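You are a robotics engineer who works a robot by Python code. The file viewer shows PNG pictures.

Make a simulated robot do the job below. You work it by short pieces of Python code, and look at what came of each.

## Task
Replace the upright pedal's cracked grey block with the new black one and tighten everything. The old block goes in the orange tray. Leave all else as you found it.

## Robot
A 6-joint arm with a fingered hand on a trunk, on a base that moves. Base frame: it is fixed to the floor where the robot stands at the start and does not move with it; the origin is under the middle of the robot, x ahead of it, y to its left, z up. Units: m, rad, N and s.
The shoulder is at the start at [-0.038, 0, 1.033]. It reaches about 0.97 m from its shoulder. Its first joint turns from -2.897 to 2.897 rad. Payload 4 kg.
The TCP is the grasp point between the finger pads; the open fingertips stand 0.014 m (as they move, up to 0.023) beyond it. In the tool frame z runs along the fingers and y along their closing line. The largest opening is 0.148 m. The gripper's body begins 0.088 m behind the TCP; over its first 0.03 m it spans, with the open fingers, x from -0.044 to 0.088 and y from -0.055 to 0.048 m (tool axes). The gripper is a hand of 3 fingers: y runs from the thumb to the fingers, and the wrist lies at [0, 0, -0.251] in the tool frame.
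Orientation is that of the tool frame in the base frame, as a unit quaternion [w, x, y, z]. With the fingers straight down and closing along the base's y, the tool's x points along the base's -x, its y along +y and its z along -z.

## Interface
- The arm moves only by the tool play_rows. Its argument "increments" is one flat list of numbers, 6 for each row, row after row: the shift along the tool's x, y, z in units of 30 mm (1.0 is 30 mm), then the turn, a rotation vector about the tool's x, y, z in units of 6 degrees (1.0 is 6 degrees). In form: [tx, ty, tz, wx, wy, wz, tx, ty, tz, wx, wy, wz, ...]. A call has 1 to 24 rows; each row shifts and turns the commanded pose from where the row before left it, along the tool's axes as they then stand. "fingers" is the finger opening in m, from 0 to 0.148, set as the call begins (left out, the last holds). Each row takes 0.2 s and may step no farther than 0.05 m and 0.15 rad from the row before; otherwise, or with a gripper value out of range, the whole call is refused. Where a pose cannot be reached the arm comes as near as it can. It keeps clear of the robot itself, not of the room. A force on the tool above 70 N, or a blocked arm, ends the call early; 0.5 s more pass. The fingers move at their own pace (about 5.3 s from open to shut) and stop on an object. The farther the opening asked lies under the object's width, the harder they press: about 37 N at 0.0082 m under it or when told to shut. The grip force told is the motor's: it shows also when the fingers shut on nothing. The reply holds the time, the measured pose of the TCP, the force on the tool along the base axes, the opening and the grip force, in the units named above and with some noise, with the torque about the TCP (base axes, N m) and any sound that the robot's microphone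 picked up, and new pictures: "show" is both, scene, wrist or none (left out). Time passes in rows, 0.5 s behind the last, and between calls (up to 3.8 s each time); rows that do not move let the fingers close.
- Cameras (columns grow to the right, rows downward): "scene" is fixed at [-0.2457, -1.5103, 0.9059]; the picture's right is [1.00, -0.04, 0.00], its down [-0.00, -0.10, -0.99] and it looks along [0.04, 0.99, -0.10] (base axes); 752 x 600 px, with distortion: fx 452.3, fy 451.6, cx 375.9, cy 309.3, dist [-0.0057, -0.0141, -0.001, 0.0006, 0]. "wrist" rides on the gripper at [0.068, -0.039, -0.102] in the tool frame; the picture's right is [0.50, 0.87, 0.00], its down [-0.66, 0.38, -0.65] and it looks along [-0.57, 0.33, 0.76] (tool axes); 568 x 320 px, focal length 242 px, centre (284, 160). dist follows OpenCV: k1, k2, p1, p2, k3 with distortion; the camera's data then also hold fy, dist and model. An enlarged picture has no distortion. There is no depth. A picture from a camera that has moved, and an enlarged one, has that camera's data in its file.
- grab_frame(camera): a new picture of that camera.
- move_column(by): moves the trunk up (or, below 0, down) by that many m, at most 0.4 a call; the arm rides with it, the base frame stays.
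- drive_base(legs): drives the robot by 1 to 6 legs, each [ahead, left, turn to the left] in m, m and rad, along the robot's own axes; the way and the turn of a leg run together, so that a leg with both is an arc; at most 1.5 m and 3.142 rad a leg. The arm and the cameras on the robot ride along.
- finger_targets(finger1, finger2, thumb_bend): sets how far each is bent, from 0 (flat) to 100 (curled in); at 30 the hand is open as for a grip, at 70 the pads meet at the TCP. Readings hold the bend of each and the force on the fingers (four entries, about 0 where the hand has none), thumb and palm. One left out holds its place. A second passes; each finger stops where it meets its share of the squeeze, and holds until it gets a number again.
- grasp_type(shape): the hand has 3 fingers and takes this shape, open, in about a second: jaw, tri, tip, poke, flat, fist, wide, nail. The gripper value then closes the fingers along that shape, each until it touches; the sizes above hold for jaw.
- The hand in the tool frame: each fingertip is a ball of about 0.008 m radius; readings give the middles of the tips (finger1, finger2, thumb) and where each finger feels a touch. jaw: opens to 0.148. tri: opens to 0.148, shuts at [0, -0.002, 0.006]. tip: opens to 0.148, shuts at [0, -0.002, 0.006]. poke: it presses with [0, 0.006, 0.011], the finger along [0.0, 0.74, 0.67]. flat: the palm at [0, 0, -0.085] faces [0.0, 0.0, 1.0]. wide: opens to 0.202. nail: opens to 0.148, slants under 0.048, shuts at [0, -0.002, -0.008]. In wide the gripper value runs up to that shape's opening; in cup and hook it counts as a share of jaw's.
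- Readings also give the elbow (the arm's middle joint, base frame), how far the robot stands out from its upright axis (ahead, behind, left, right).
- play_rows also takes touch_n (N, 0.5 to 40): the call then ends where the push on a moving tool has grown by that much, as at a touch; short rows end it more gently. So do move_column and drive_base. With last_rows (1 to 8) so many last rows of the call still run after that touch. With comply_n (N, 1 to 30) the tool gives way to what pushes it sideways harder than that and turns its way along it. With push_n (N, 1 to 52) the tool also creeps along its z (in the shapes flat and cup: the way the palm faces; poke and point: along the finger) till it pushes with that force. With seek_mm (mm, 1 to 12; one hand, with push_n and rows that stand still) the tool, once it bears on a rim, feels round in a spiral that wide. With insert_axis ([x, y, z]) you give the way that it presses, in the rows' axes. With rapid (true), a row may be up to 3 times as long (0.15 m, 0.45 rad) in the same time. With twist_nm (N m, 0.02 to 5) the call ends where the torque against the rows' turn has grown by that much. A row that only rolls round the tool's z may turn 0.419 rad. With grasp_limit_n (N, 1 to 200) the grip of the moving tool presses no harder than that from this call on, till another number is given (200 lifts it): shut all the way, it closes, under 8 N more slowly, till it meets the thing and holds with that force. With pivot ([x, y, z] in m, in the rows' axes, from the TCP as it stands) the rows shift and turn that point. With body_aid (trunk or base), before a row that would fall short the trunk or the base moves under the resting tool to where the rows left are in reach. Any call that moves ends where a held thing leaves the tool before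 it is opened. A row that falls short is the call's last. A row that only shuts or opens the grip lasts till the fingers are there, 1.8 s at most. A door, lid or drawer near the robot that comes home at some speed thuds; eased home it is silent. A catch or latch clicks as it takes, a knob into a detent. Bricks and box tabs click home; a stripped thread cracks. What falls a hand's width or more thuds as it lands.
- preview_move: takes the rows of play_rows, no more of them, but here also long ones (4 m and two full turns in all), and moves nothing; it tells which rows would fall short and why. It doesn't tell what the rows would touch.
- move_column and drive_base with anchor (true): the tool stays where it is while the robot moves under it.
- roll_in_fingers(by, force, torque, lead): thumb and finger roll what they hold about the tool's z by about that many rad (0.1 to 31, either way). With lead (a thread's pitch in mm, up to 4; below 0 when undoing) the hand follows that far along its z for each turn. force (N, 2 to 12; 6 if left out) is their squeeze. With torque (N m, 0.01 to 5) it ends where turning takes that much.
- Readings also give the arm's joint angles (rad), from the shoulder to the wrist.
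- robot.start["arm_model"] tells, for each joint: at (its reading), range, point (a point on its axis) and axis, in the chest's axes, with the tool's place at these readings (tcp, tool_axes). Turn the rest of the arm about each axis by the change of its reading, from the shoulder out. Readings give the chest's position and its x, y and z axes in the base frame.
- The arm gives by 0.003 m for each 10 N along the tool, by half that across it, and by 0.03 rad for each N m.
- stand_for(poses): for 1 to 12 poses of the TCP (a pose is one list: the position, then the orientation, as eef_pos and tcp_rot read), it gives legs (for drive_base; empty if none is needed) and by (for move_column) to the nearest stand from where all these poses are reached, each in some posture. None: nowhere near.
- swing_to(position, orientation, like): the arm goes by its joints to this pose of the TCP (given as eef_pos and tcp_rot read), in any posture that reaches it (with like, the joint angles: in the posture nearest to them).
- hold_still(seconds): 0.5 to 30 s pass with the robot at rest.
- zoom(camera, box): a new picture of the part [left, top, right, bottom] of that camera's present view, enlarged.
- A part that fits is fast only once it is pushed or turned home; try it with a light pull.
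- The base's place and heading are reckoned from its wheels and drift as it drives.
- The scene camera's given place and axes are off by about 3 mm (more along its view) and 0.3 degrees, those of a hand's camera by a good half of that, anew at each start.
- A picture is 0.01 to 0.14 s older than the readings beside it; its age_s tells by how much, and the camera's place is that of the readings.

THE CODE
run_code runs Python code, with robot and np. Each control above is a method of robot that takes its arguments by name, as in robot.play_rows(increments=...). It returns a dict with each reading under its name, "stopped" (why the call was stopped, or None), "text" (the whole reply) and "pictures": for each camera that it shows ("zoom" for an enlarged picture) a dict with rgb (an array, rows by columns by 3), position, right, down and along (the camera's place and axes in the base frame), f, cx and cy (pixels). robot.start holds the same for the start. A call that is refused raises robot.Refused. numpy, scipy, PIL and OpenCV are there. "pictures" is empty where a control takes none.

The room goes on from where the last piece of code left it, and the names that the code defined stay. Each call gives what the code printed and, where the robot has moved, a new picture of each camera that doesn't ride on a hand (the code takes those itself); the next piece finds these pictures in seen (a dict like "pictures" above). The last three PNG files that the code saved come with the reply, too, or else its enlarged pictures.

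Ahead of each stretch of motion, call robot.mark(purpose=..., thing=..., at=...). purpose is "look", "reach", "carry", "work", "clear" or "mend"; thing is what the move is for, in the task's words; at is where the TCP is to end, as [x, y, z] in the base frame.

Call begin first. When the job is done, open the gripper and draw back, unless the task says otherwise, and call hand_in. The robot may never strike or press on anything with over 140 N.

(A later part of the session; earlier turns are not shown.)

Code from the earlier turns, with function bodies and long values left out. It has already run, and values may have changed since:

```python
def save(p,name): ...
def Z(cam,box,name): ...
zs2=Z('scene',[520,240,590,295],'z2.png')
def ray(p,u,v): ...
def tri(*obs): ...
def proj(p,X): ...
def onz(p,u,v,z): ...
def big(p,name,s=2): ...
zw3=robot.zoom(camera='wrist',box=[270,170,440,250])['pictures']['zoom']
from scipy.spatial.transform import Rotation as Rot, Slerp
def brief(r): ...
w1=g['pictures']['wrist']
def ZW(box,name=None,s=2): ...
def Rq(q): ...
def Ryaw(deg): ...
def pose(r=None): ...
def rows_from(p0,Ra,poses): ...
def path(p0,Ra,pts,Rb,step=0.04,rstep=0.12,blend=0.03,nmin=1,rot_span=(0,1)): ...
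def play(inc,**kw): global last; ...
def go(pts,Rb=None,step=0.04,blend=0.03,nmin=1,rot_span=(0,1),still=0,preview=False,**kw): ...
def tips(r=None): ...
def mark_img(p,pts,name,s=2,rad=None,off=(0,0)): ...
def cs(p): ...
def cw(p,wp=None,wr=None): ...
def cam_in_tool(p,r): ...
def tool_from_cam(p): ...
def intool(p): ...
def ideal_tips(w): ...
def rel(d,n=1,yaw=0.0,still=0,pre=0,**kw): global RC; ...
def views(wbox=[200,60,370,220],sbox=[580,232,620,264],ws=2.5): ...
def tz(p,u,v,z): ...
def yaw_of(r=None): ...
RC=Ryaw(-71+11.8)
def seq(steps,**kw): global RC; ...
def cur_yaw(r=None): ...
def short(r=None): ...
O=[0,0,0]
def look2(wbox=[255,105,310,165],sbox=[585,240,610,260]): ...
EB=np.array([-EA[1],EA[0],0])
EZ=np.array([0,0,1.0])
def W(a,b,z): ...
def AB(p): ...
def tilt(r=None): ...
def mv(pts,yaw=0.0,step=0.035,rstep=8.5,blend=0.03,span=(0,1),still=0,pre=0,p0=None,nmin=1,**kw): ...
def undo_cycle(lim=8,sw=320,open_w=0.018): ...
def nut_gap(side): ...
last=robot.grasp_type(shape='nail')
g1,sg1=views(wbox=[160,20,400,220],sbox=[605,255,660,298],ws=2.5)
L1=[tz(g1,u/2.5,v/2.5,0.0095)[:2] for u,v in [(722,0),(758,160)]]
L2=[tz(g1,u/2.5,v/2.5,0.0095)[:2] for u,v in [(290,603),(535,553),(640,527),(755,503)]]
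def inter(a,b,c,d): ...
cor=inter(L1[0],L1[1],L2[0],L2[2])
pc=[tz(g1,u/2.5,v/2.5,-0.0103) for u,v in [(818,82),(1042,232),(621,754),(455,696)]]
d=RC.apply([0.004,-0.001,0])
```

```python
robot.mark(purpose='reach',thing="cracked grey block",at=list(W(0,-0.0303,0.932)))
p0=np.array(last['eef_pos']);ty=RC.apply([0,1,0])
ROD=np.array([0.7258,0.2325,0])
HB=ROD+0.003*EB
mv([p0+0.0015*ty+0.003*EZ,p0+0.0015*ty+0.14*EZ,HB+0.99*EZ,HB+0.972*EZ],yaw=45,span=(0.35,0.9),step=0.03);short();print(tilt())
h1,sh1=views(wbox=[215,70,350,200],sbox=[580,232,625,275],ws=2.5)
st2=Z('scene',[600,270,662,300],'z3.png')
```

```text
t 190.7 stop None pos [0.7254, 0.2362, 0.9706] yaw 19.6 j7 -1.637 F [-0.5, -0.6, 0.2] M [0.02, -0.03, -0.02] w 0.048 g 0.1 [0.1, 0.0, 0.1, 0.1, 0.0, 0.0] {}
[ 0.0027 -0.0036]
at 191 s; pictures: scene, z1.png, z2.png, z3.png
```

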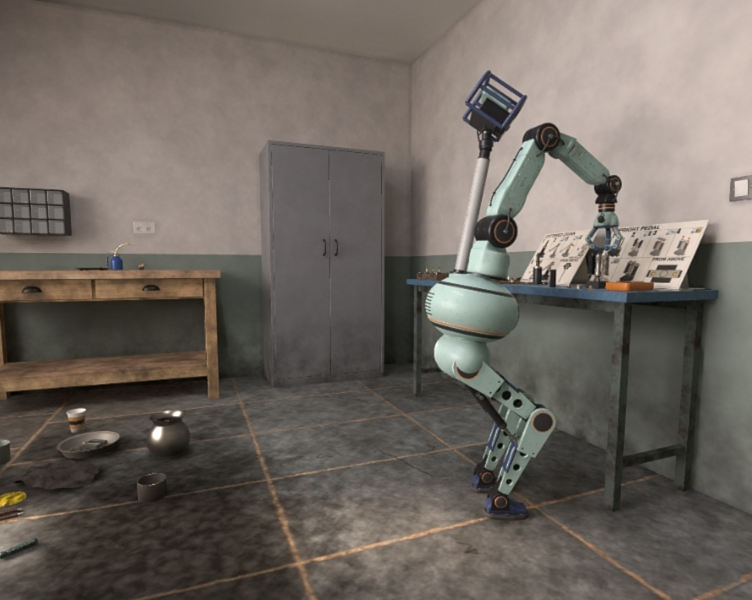

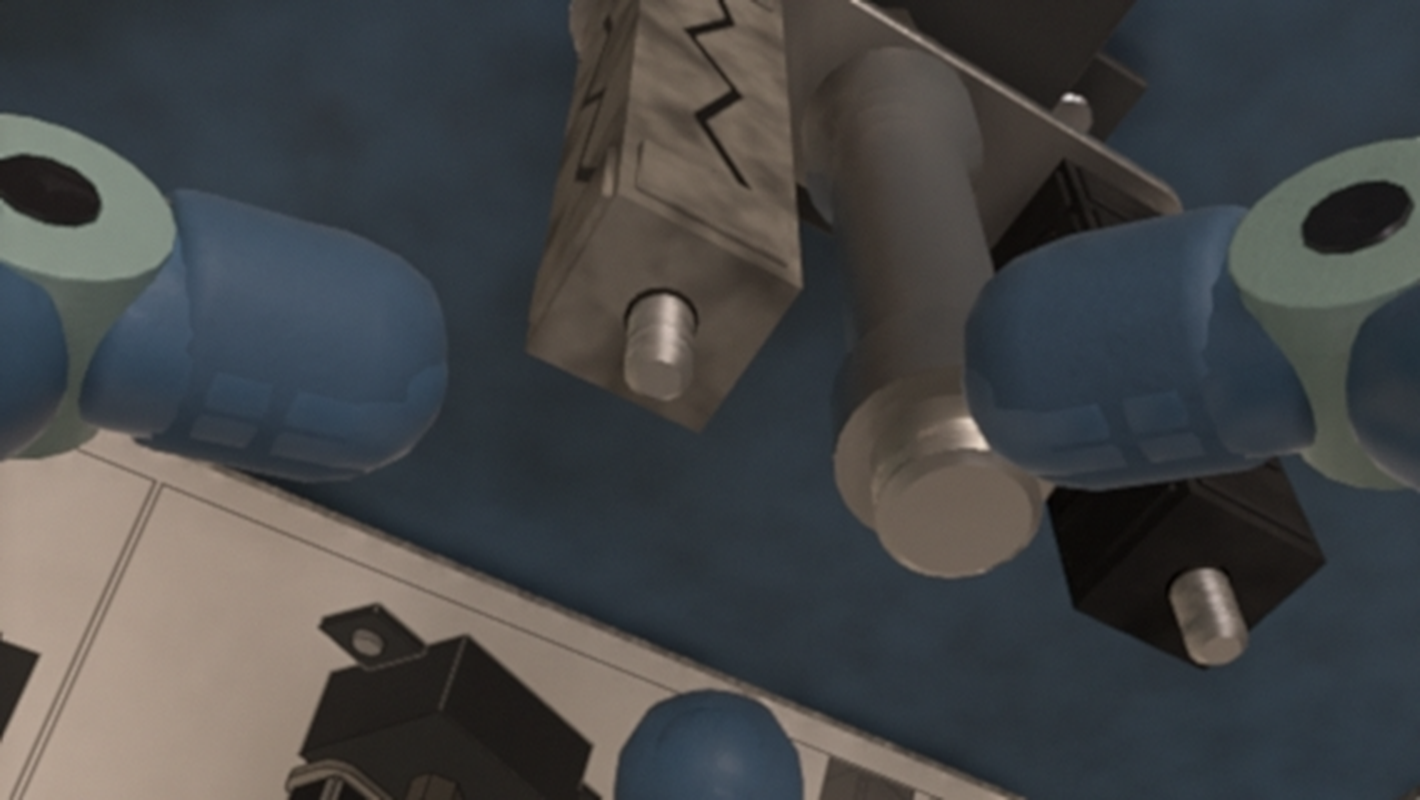

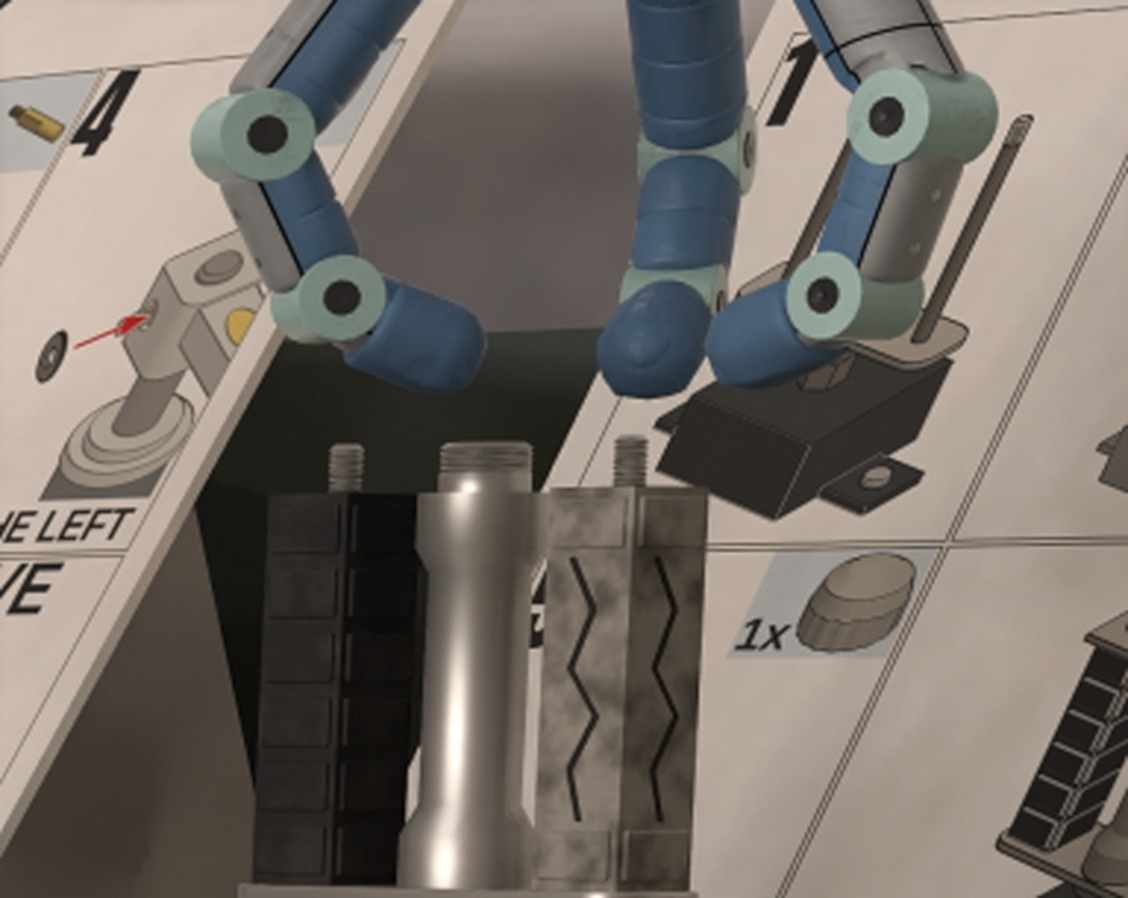

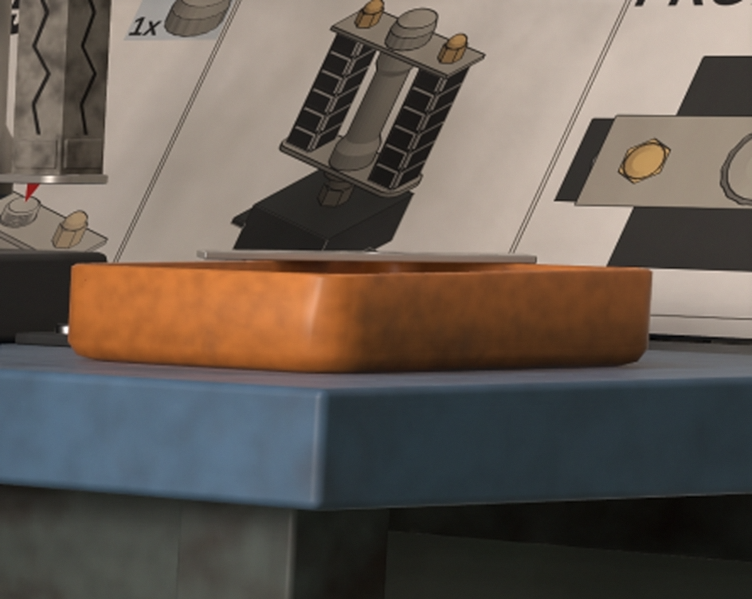

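```python
cs_=[tz(h1,u/2.5,v/2.5,0.019) for u,v in [(622,193),(802,290),(702,433),(527,352)]]
c=np.mean(cs_,axis=0);print(cs_,c,tz(h1,657/2.5,378/2.5,0.0092),tz(h1,1217/2.5,645/2.5,0.0092))
d=RC.apply([c[0],c[1]+0.003,0]);print(d)
seq([(d-0.012*EZ,0,1),(-0.027*EZ,0,4)],fingers=0.036,touch_n=3);short()
assert not last['stopped']
seq([(O,0,2)],fingers=0.012,grasp_limit_n=6);print(last['text'])
h2,sh2=views(wbox=[215,70,350,220],sbox=[580,232,625,275],ws=2.5);r_blk=last
```

```text
[array([ 0.0103, -0.0146,  0.019 ]), array([0.0099, 0.0045, 0.019 ]), array([-0.0091,  0.0045,  0.019 ]), array([-0.0091, -0.0148,  0.019 ])] [ 0.0005 -0.0051  0.019 ] [ 0.0005 -0.0054  0.0092] [0.0003 0.061  0.0092]
[ 0.0002 -0.0022  0.    ]
t 192.7 stop None pos [0.7266, 0.2337, 0.9323] yaw 19.5 j7 -1.642 F [0.2, 0.5, -1.3] M [0.01, -0.01, 0.02] w 0.0357 g 0.1 [0.0, 0.1, 0.0, 0.0, 0.1, 0.0] {}
time_s: 194.1
eef_pos: [0.7266, 0.2338, 0.9322]
tcp_rot: [0.002, -0.169, 0.986, -0.002]
contact_force: [-1.1, -0.2, 0.1]
mean force: [-0.02, -0.2, -0.01]
moment: [0.01, -0.03, 0.02]
grip_width: 0.0219
grip_force: 5.9
shape: nail
bend: [70.0, 70.0, 57.0]
finger forces: [4.7, 4.9, 0.1, 0.0, 3.4, 0.0]
fingertips: [[0.0162, 0.009, -0.0086], [-0.016, 0.0087, -0.0093], [-0.0001, -0.0176, -0.0088]]
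touch: [[0.0112, 0.0074, -0.0089], [-0.0105, 0.0084, -0.0094], [0.0005, -0.012, -0.0087]]
joint angles: [-0.241, 0.234, 0.0, 1.805, -0.059, 0.923, -1.642]
elbow: [0.4372, 0.1571, 1.3616]
joints allow a turn about the tool's z of: [4.538, -1.222]
trunk travel left (down, up): [-0.184, 0.133]
robot x, y, heading: [0.2905, 0.1296, -0.004]
stands out: [0.488, 0.312, 0.349, 0.26]
chest position: [0.2228, 0.131, 1.0388]
chest axes: [[0.9828, -0.0057, -0.1845], [0.0058, 1.0, 0.0], [0.1845, -0.0011, 0.9828]]
at 194 s; pictures: scene, z1.png, z2.png
```

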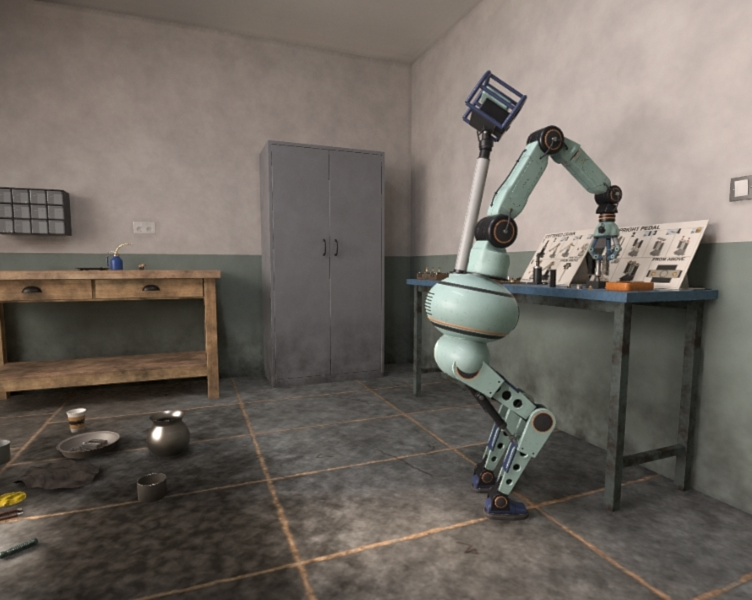

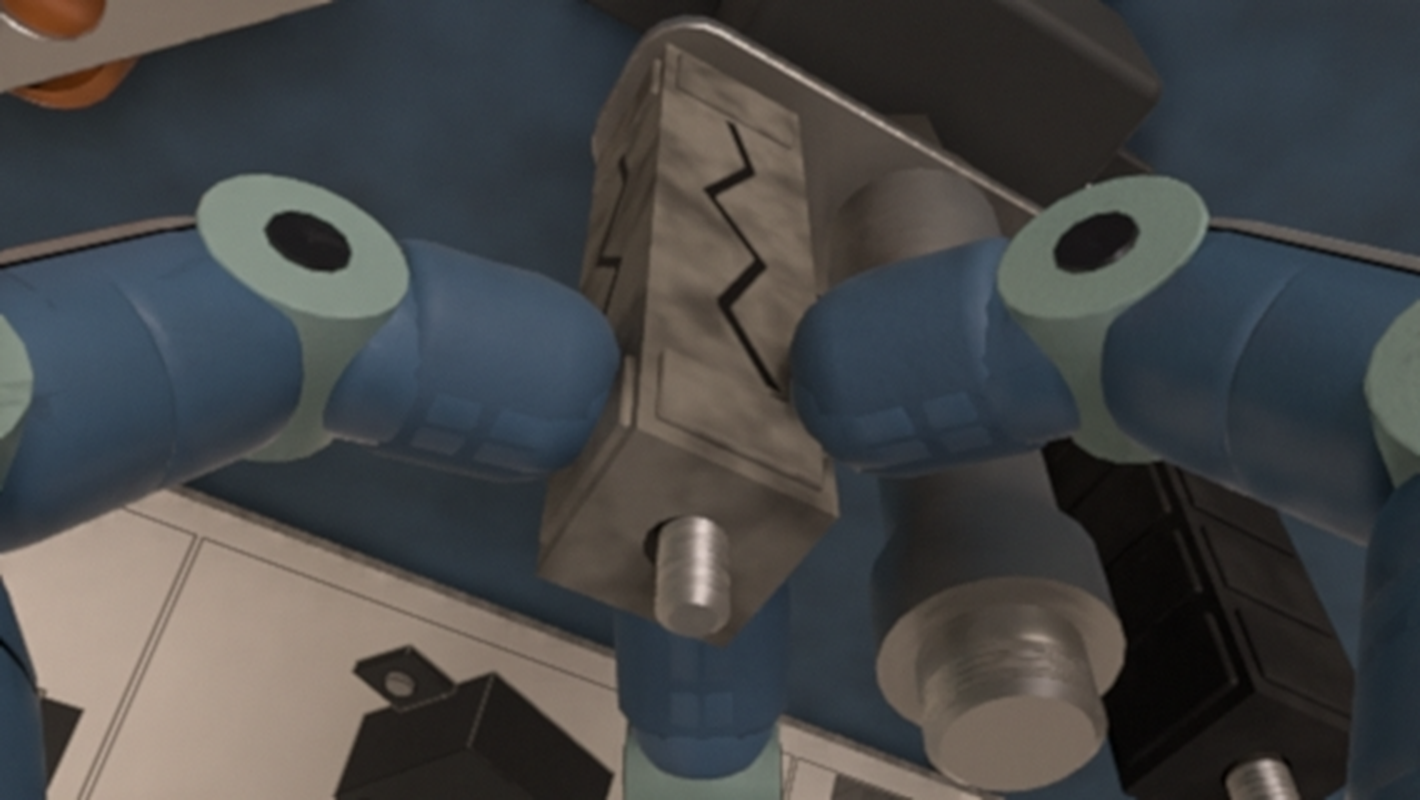

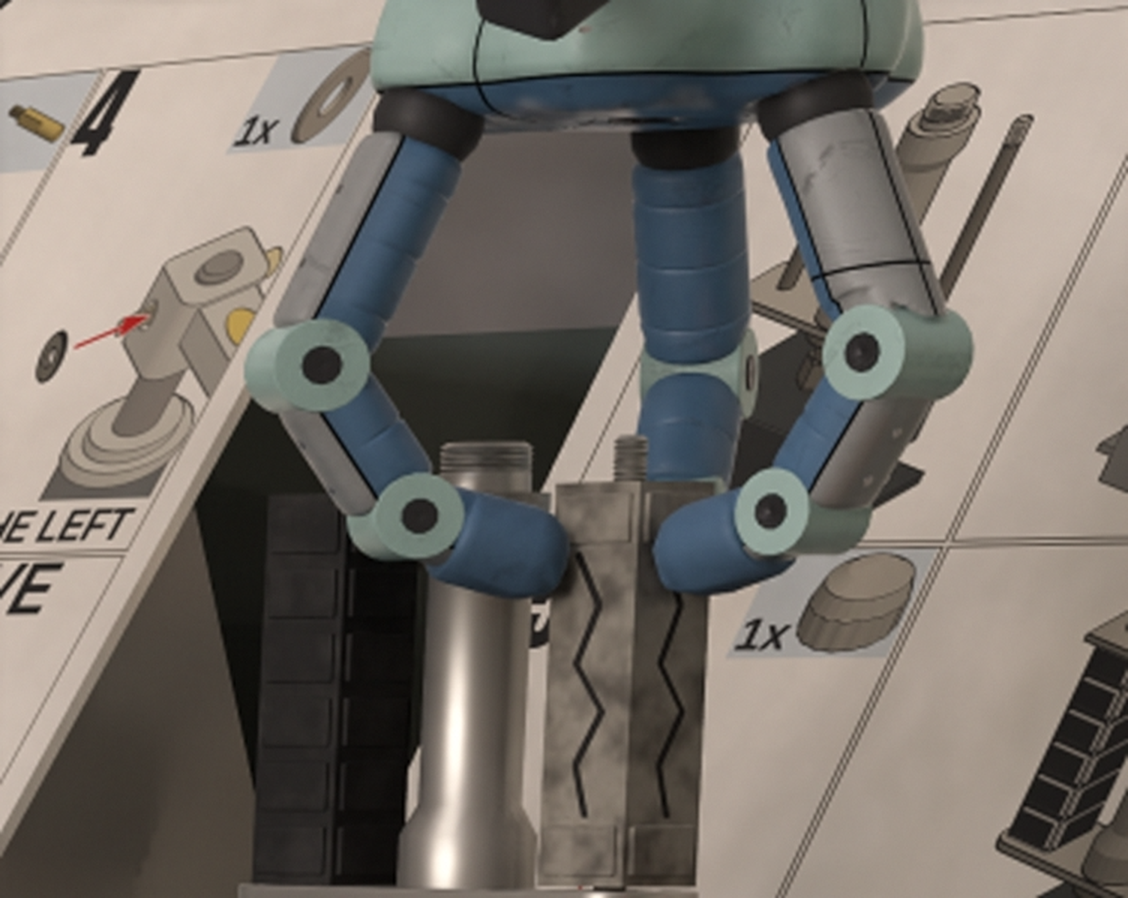

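```python
TB=(-0.046,-0.160)
robot.mark(purpose='carry',thing="cracked grey block",at=list(W(*TB,0.878)))
seq([(0.005*EZ+0.0006*EB,0,1),(0.085*EZ,0,6),(0.008*EZ,0,1)]);short()
h3,sh3=views(wbox=[215,50,350,200],sbox=[580,215,625,258],ws=2.5);r_blkup=last
```

```text
t 196.0 stop None pos [0.7257, 0.2348, 1.0322] yaw 19.5 j7 -1.644 F [0.0, 0.0, -0.1] M [0.01, 0.03, 0.0] w 0.0208 g 4.7 [3.9, 3.7, 0.0, 0.0, 2.9, 0.0] {}
at 196 s; pictures: scene, z1.png, z2.png
```

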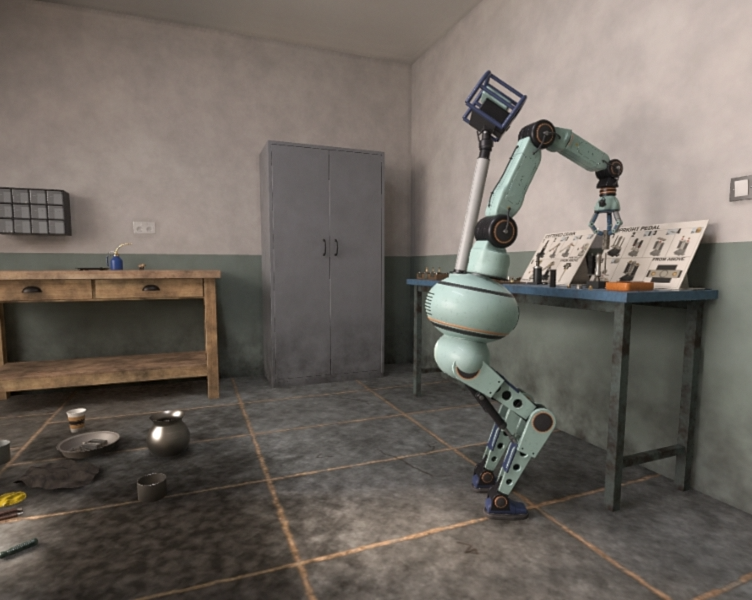

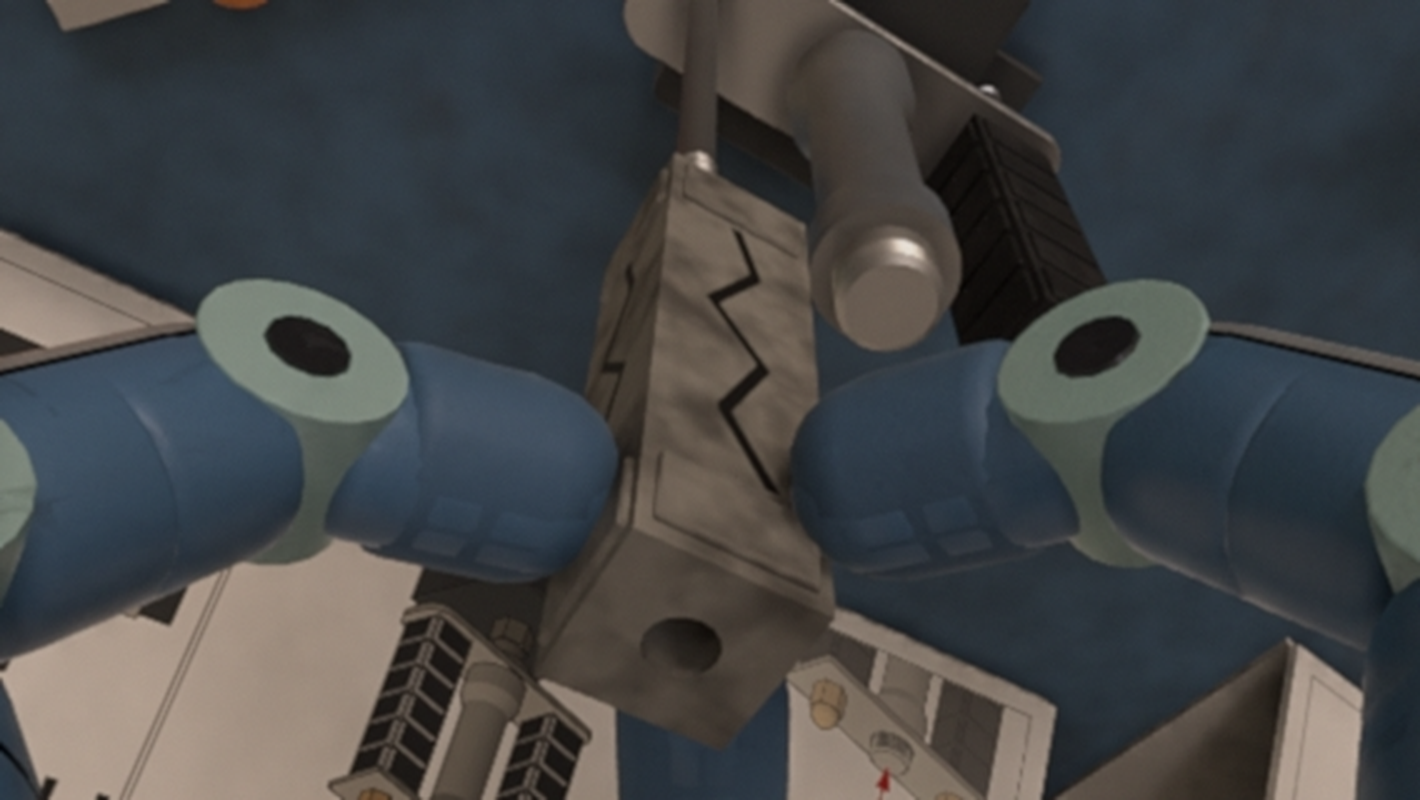

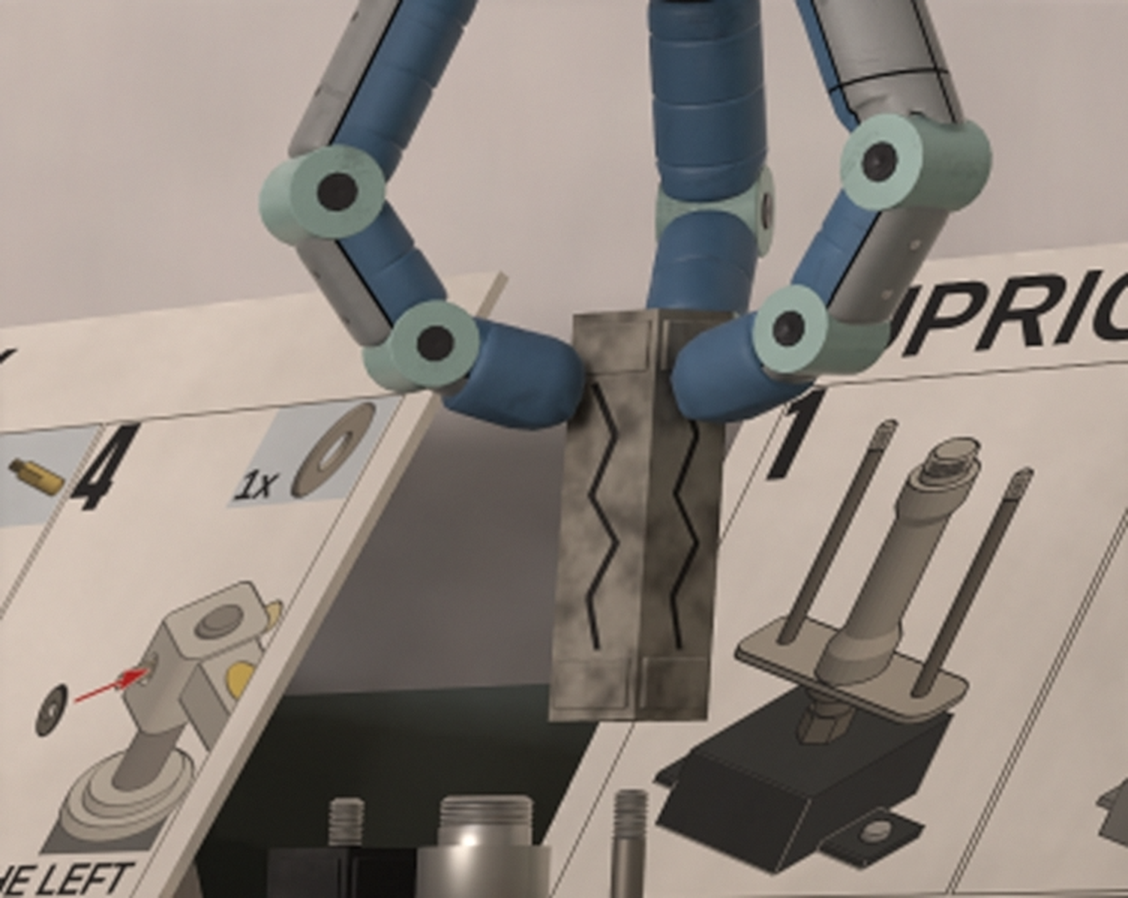

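```python
mv([W(*TB,1.035),W(*TB,0.888)],blend=0.05);short()
seq([(-0.005*EZ,0,1),(-0.010*EZ,0,6)],touch_n=1.5);short()
assert last['stopped'] and abs(last['eef_pos'][2]-0.877)<0.005
robot.mark(purpose='clear',thing="cracked grey block",at=list(W(*TB,0.93)))
seq([(O,0,1)],fingers=0.042);short()
i1,si1=views(wbox=[160,20,400,240],sbox=[590,245,660,298],ws=2)
print(AB(tri((cs(zs2),367,513),(cw(zw3),951/2,349/2))[0]))
```

```text
t 198.4 stop None pos [0.7221, 0.0965, 0.8866] yaw 19.5 j7 -1.993 F [-0.3, 0.0, -1.3] M [0.0, -0.01, 0.0] w 0.0218 g 5.8 [4.6, 4.5, 0.0, 0.0, 2.7, 0.0] {}
t 199.6 stop stopped in row 4: the force on the tool changed by as much as was asked; the commanded pose now lies on the row's line, as far along as the tool got pos [0.7231, 0.0971, 0.8791] yaw 19.5 j7 -1.991 F [0.3, -0.6, 0.3] M [-0.01, 0.0, 0.01] w 0.0221 g 5.8 [5.2, 4.8, 0.0, 0.1, 2.9, 0.1] {}
t 200.8 stop None pos [0.7231, 0.0971, 0.8789] yaw 19.5 j7 -1.991 F [0.06, -0.15, 0.31] M [0.0, 0.01, 0.04] w 0.0411 g 0.0 [0.0, 0.1, 0.0, 0.1, 0.0, 0.0] {}
[-0.0941  0.132   0.8206]
at 201 s; pictures: scene, z1.png, z2.png
```

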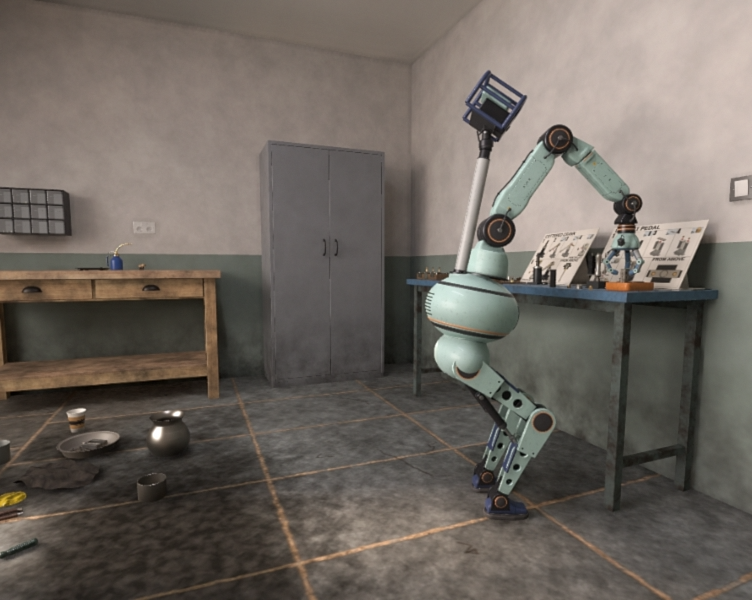

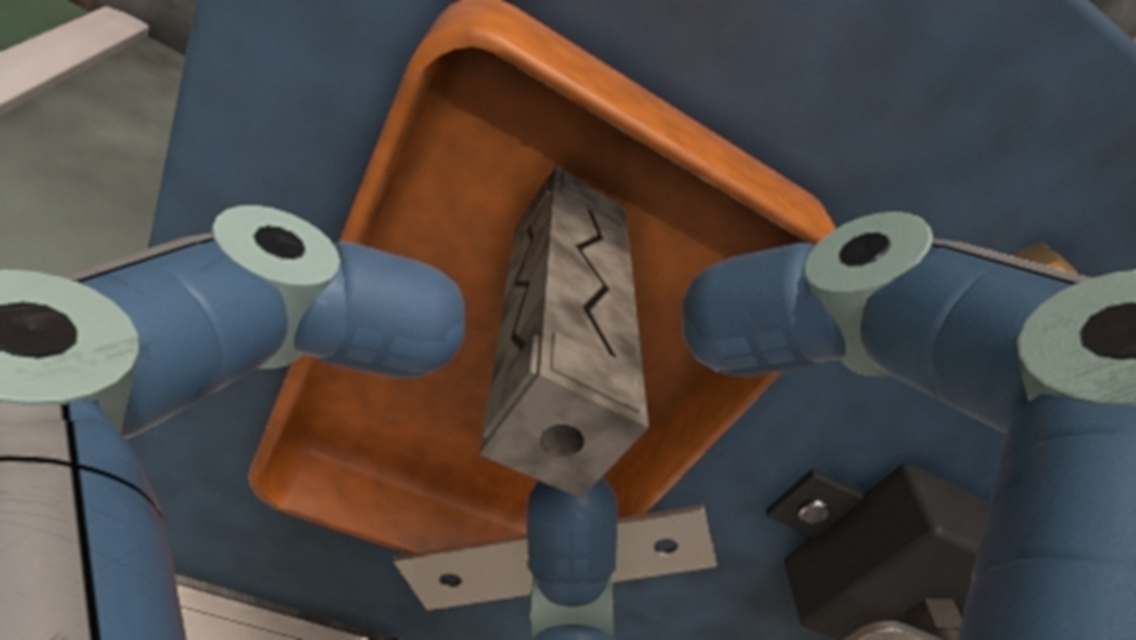

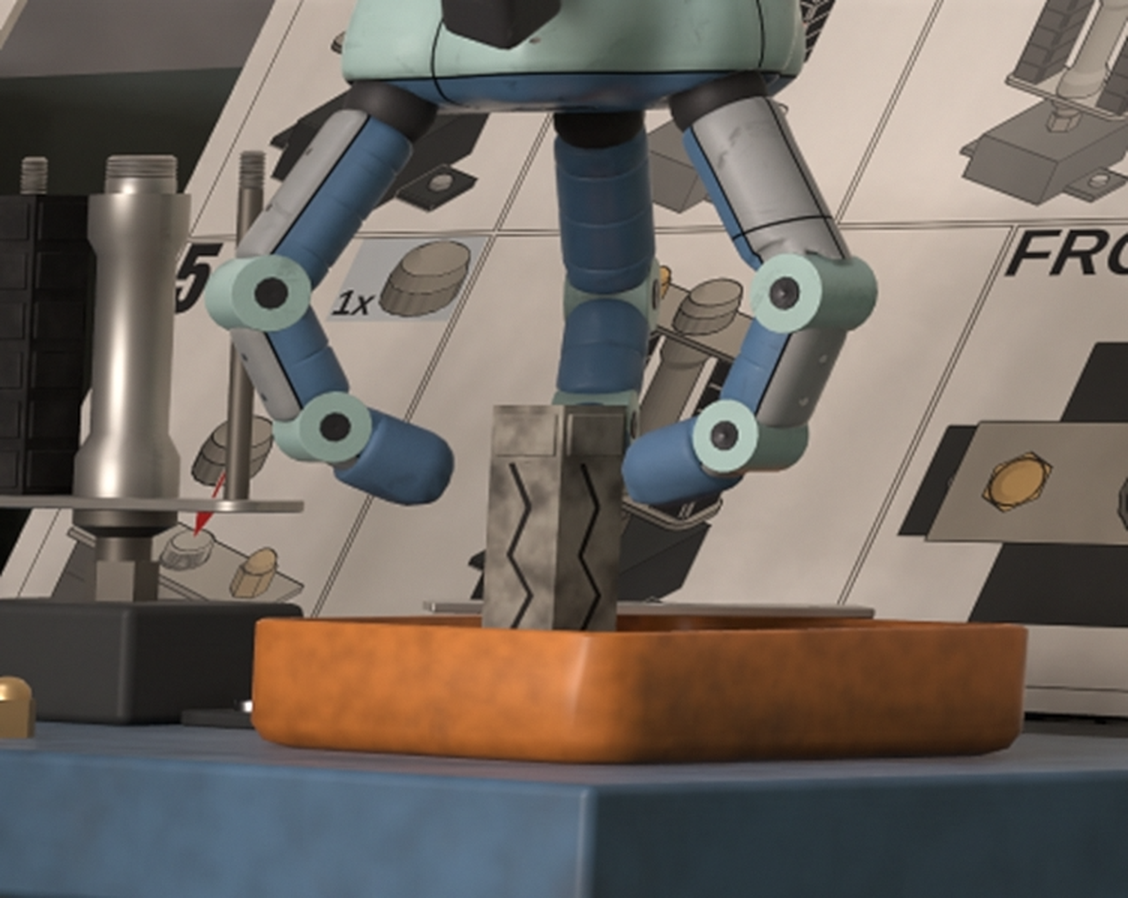

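```python
q1,q2,q3=[onz(cw(f2b),u/2,v/2,0.8195) for f2b,u,v in []] if False else (None,)*3
NBK=W(-0.099,0.139,0)
robot.mark(purpose='reach',thing="new black block",at=list(NBK+0.875*EZ))
p0=np.array(last['eef_pos'])
mv([p0+0.06*EZ,W(-0.115,-0.08,0.955),W(-0.112,0.08,0.95),NBK+0.94*EZ,NBK+0.916*EZ],yaw=24,span=(0.3,0.9),step=0.04,blend=0.035);short();print(tilt())
j1,sj1=views(wbox=[215,50,350,200],sbox=[530,245,580,292],ws=2.5)
```

```text
t 203.6 stop None pos [0.5761, 0.3638, 0.9149] yaw 43.2 j7 -1.538 F [-0.2, -0.1, 0.4] M [-0.01, 0.0, 0.02] w 0.0413 g 0.1 [0.0, 0.0, 0.0, 0.0, 0.0, 0.1] {}
[0.0019 0.0007]
at 204 s; pictures: scene, z1.png, z2.png
```

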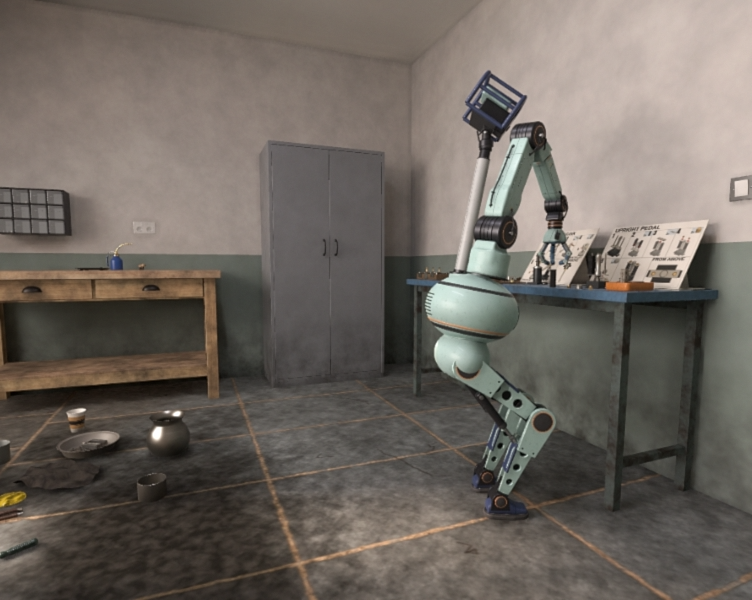

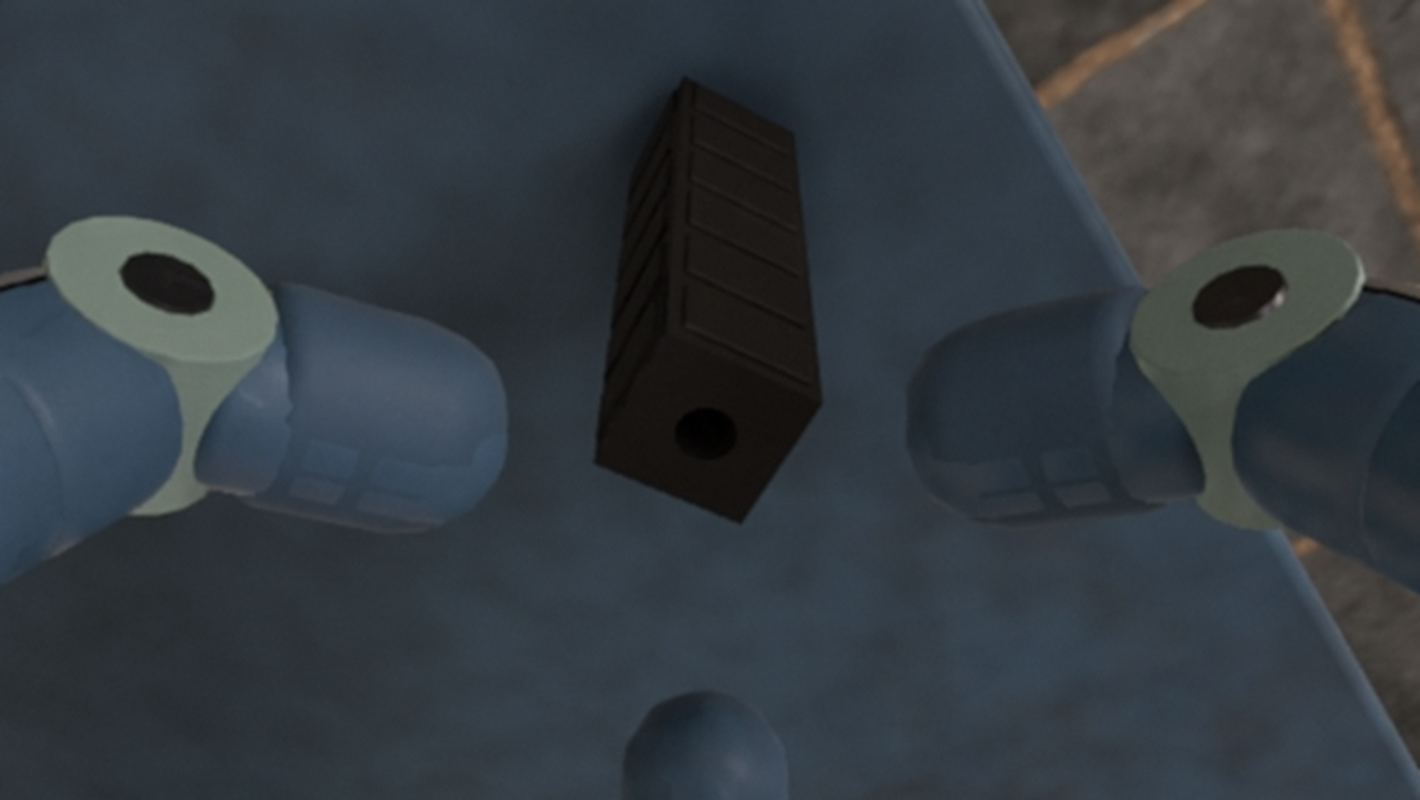

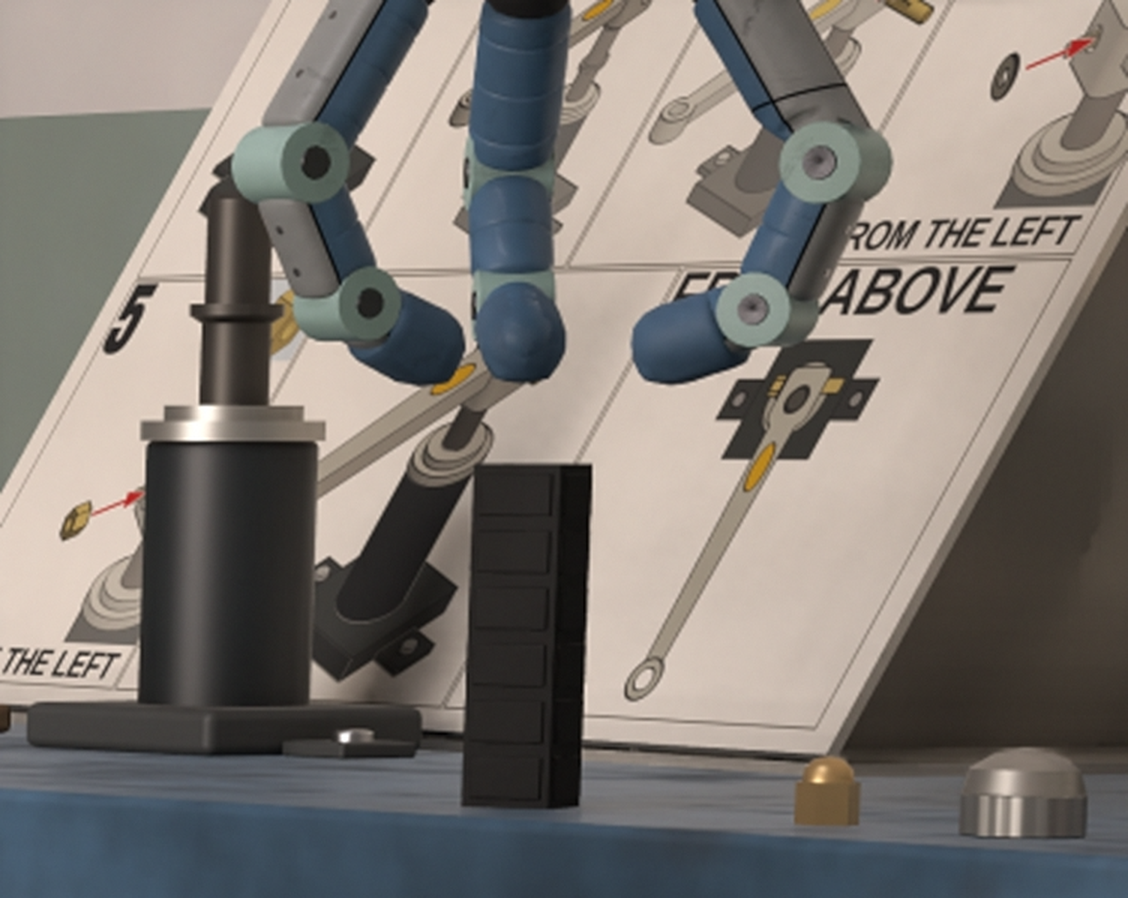

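```python
cs_=[tz(j1,u/2.5,v/2.5,0.019) for u,v in [(676,336),(822,404),(742,523),(594,462)]]
c=np.mean(cs_,axis=0);e=(cs_[1]-cs_[0])+(cs_[2]-cs_[3]);e2=(cs_[0]-cs_[3])+(cs_[1]-cs_[2])
ang=(np.degrees(np.arctan2(e[1],e[0]))-90+np.degrees(np.arctan2(e2[1],e2[0])))/2
print(cs_,c,ang,tz(j1,686/2.5,77/2.5,0.0945),tz(j1,794/2.5,132/2.5,0.0945))
d=RC.apply([c[0],c[1]+0.0025,0]);print(d)
seq([(d-0.012*EZ,-ang,1),(-0.027*EZ,0,4)],fingers=0.034,touch_n=3);short()
assert not last['stopped']
seq([(O,0,2)],fingers=0.012,grasp_limit_n=6);print(last['text'])
j2,sj2=views(wbox=[215,50,350,200],sbox=[530,245,580,292],ws=2.5)
```

```text
[array([ 0.0061, -0.0074,  0.019 ]), array([0.0067, 0.0106, 0.019 ]), array([-0.012 ,  0.0115,  0.019 ]), array([-0.0129, -0.0077,  0.019 ])] [-0.003   0.0018  0.019 ] -1.5754791402792765 [ 0.0065 -0.008   0.0945] [0.0075 0.0105 0.0945]
[-0.0007  0.0052  0.    ]
t 205.6 stop None pos [0.5753, 0.368, 0.8766] yaw 44.7 j7 -1.539 F [0.5, 0.1, -1.2] M [-0.01, 0.0, 0.04] w 0.0337 g 0.0 [0.0, 0.0, 0.0, 0.1, 0.1, 0.1] {}
time_s: 206.8
eef_pos: [0.5753, 0.368, 0.8768]
tcp_rot: [0.001, -0.38, 0.925, 0.0]
contact_force: [0.2, -0.5, -0.3]
mean force: [-0.15, -0.16, 0.03]
moment: [-0.04, 0.04, -0.04]
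grip_width: 0.0219
grip_force: 5.8
shape: nail
bend: [70.0, 71.0, 57.0]
finger forces: [4.8, 4.4, 0.0, 0.0, 3.4, 0.0]
fingertips: [[0.0156, 0.0092, -0.0088], [-0.0154, 0.0078, -0.0082], [0.0001, -0.02, -0.009]]
touch: [[0.0116, 0.0068, -0.009], [-0.0096, 0.0075, -0.0085], [0.0, -0.0132, -0.0086]]
joint angles: [-0.679, 0.18, 0.0, 2.147, -0.188, 0.677, -1.539]
elbow: [0.4003, 0.1956, 1.3733]
joints allow a turn about the tool's z of: [4.538, -1.396]
trunk travel left (down, up): [-0.184, 0.133]
robot x, y, heading: [0.2905, 0.1296, -0.004]
stands out: [0.342, 0.312, 0.349, 0.26]
chest position: [0.2228, 0.131, 1.0388]
chest axes: [[0.9828, -0.0057, -0.1845], [0.0058, 1.0, 0.0], [0.1845, -0.0011, 0.9828]]
at 207 s; pictures: scene, z1.png, z2.png
```

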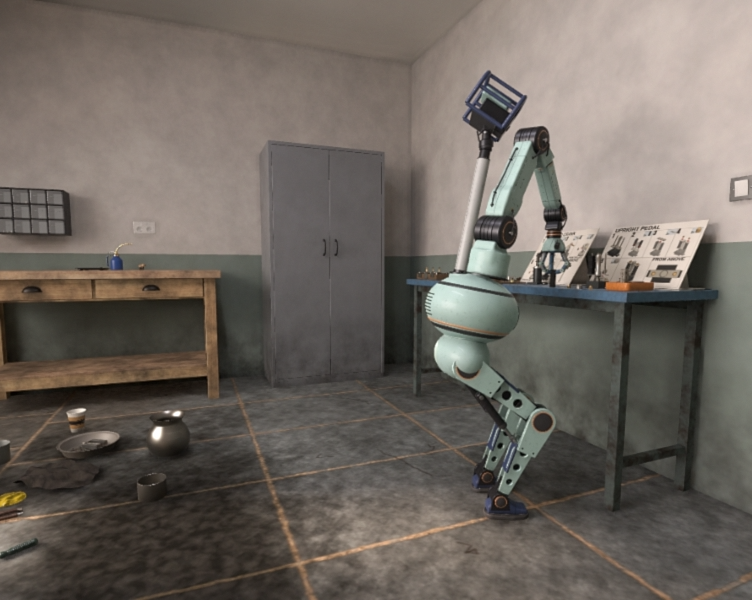

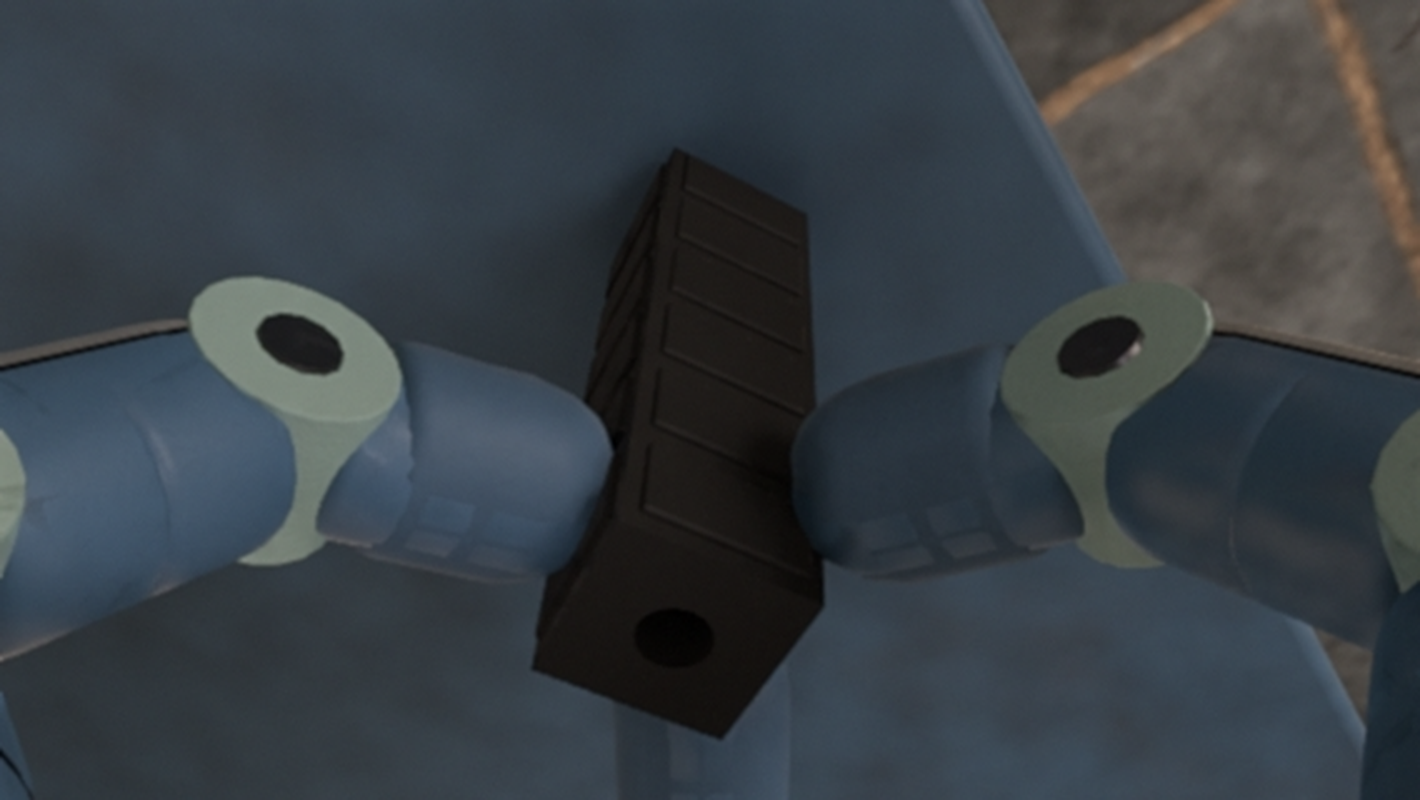

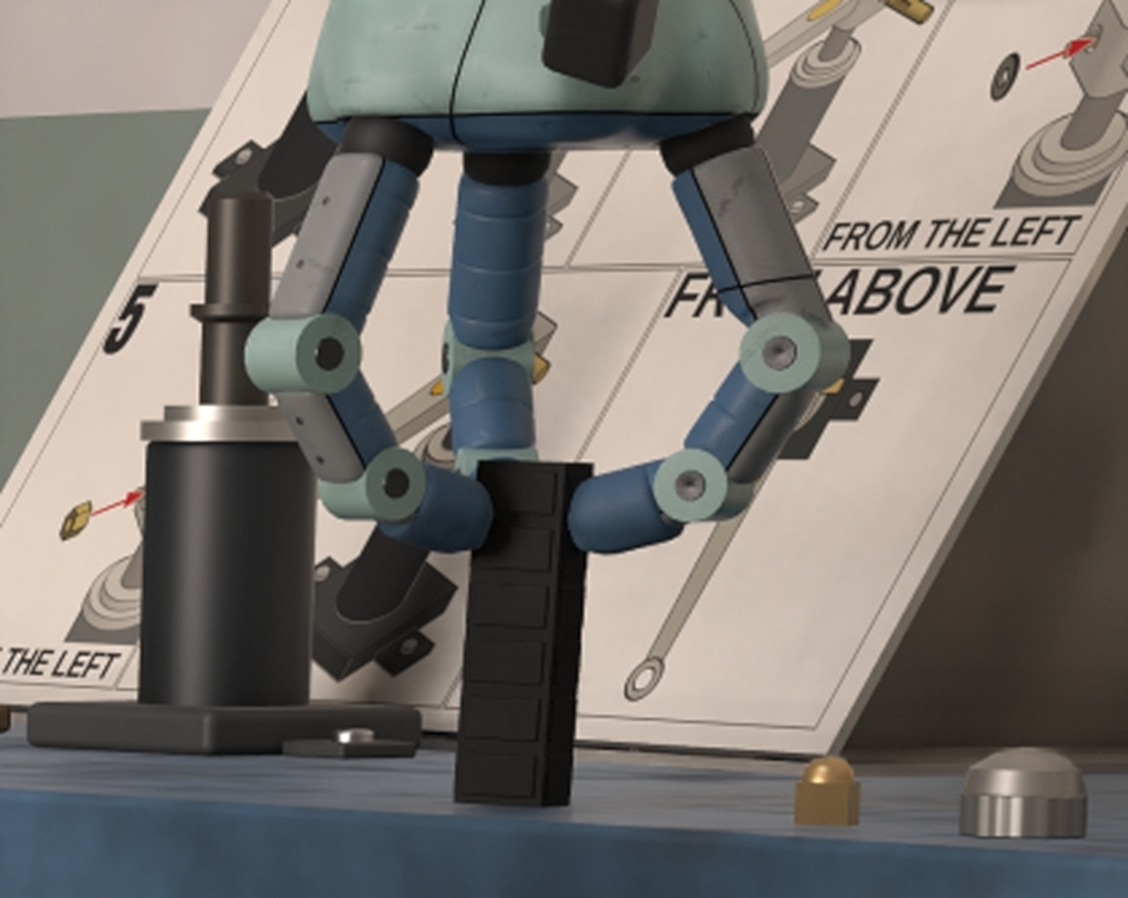

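```python
from scipy.optimize import least_squares
HW,BL=0.0095,0.0755
BM=np.array([[HW,-HW,0],[HW,HW,0],[-HW,HW,0],[-HW,-HW,0],[HW,-HW,BL],[HW,HW,BL],[0,0,0]])
def fit_block(p,uv,ztop,s=2.5):
    cam=cw(intool(p))
    def f(x):
        X=Rot.from_rotvec(x[3:]).apply(BM)+x[:3]
        return np.r_[(np.array([proj(cam,q) for q in X])*s-np.array(uv)).ravel(),(x[2]-ztop)*3000]
    o=least_squares(f,np.r_[0,-0.003,ztop,0,0,0],x_scale=[.001]*3+[.01]*3)
    R=Rot.from_rotvec(o.x[3:]);print('top',o.x[:3],'rot deg',np.degrees(o.x[3:]),'bottom',o.x[:3]+R.apply([0,0,BL]),'res',np.round(o.fun,1))
    return o.x[:3],R
fit_block(j1,[(676,336),(822,404),(742,523),(594,462),(686,77),(794,132),(706,433)],0.019)
fit_block(h3,[(636,529),(836,617),(725,750),(534,675),(676,152),(807,223),(681,647)],-0.021)
tb,Rb=fit_block(j2,[(614,520),(825,604),(722,740),(531,669),(675,148),(807,214),(674,638)],-0.0195)
```

```text
top [-0.0033  0.0019  0.0195] rot deg [ 0.2623  0.5025 -1.5449] bottom [-0.0026  0.0015  0.095 ] res [-4.5 -2.2  2.1  1.6 -1.3  0.4  2.1 -0.3 -0.8 -2.2  0.2  2.   2.1  1.1
  1.5]
top [ 0.0007 -0.0027 -0.0214] rot deg [-1.0443  0.4253 -0.5292] bottom [ 0.0013 -0.0013  0.0541] res [-1.7 -0.9 -0.4  1.1 -1.2 -0.5  2.1 -0.1  0.2 -0.6 -0.5  0.6  1.5  0.2
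 -1.2]
top [ 0.0004 -0.0034 -0.0203] rot deg [-1.8632  0.906  -3.6767] bottom [ 0.0016 -0.001   0.0552] res [ 2.   0.3 -2.1 -0.   0.4 -1.   0.5  0.5 -0.9  0.   1.   0.2 -0.9 -0.4
 -2.4]
at 207 s; pictures: none, as the robot has not moved
```

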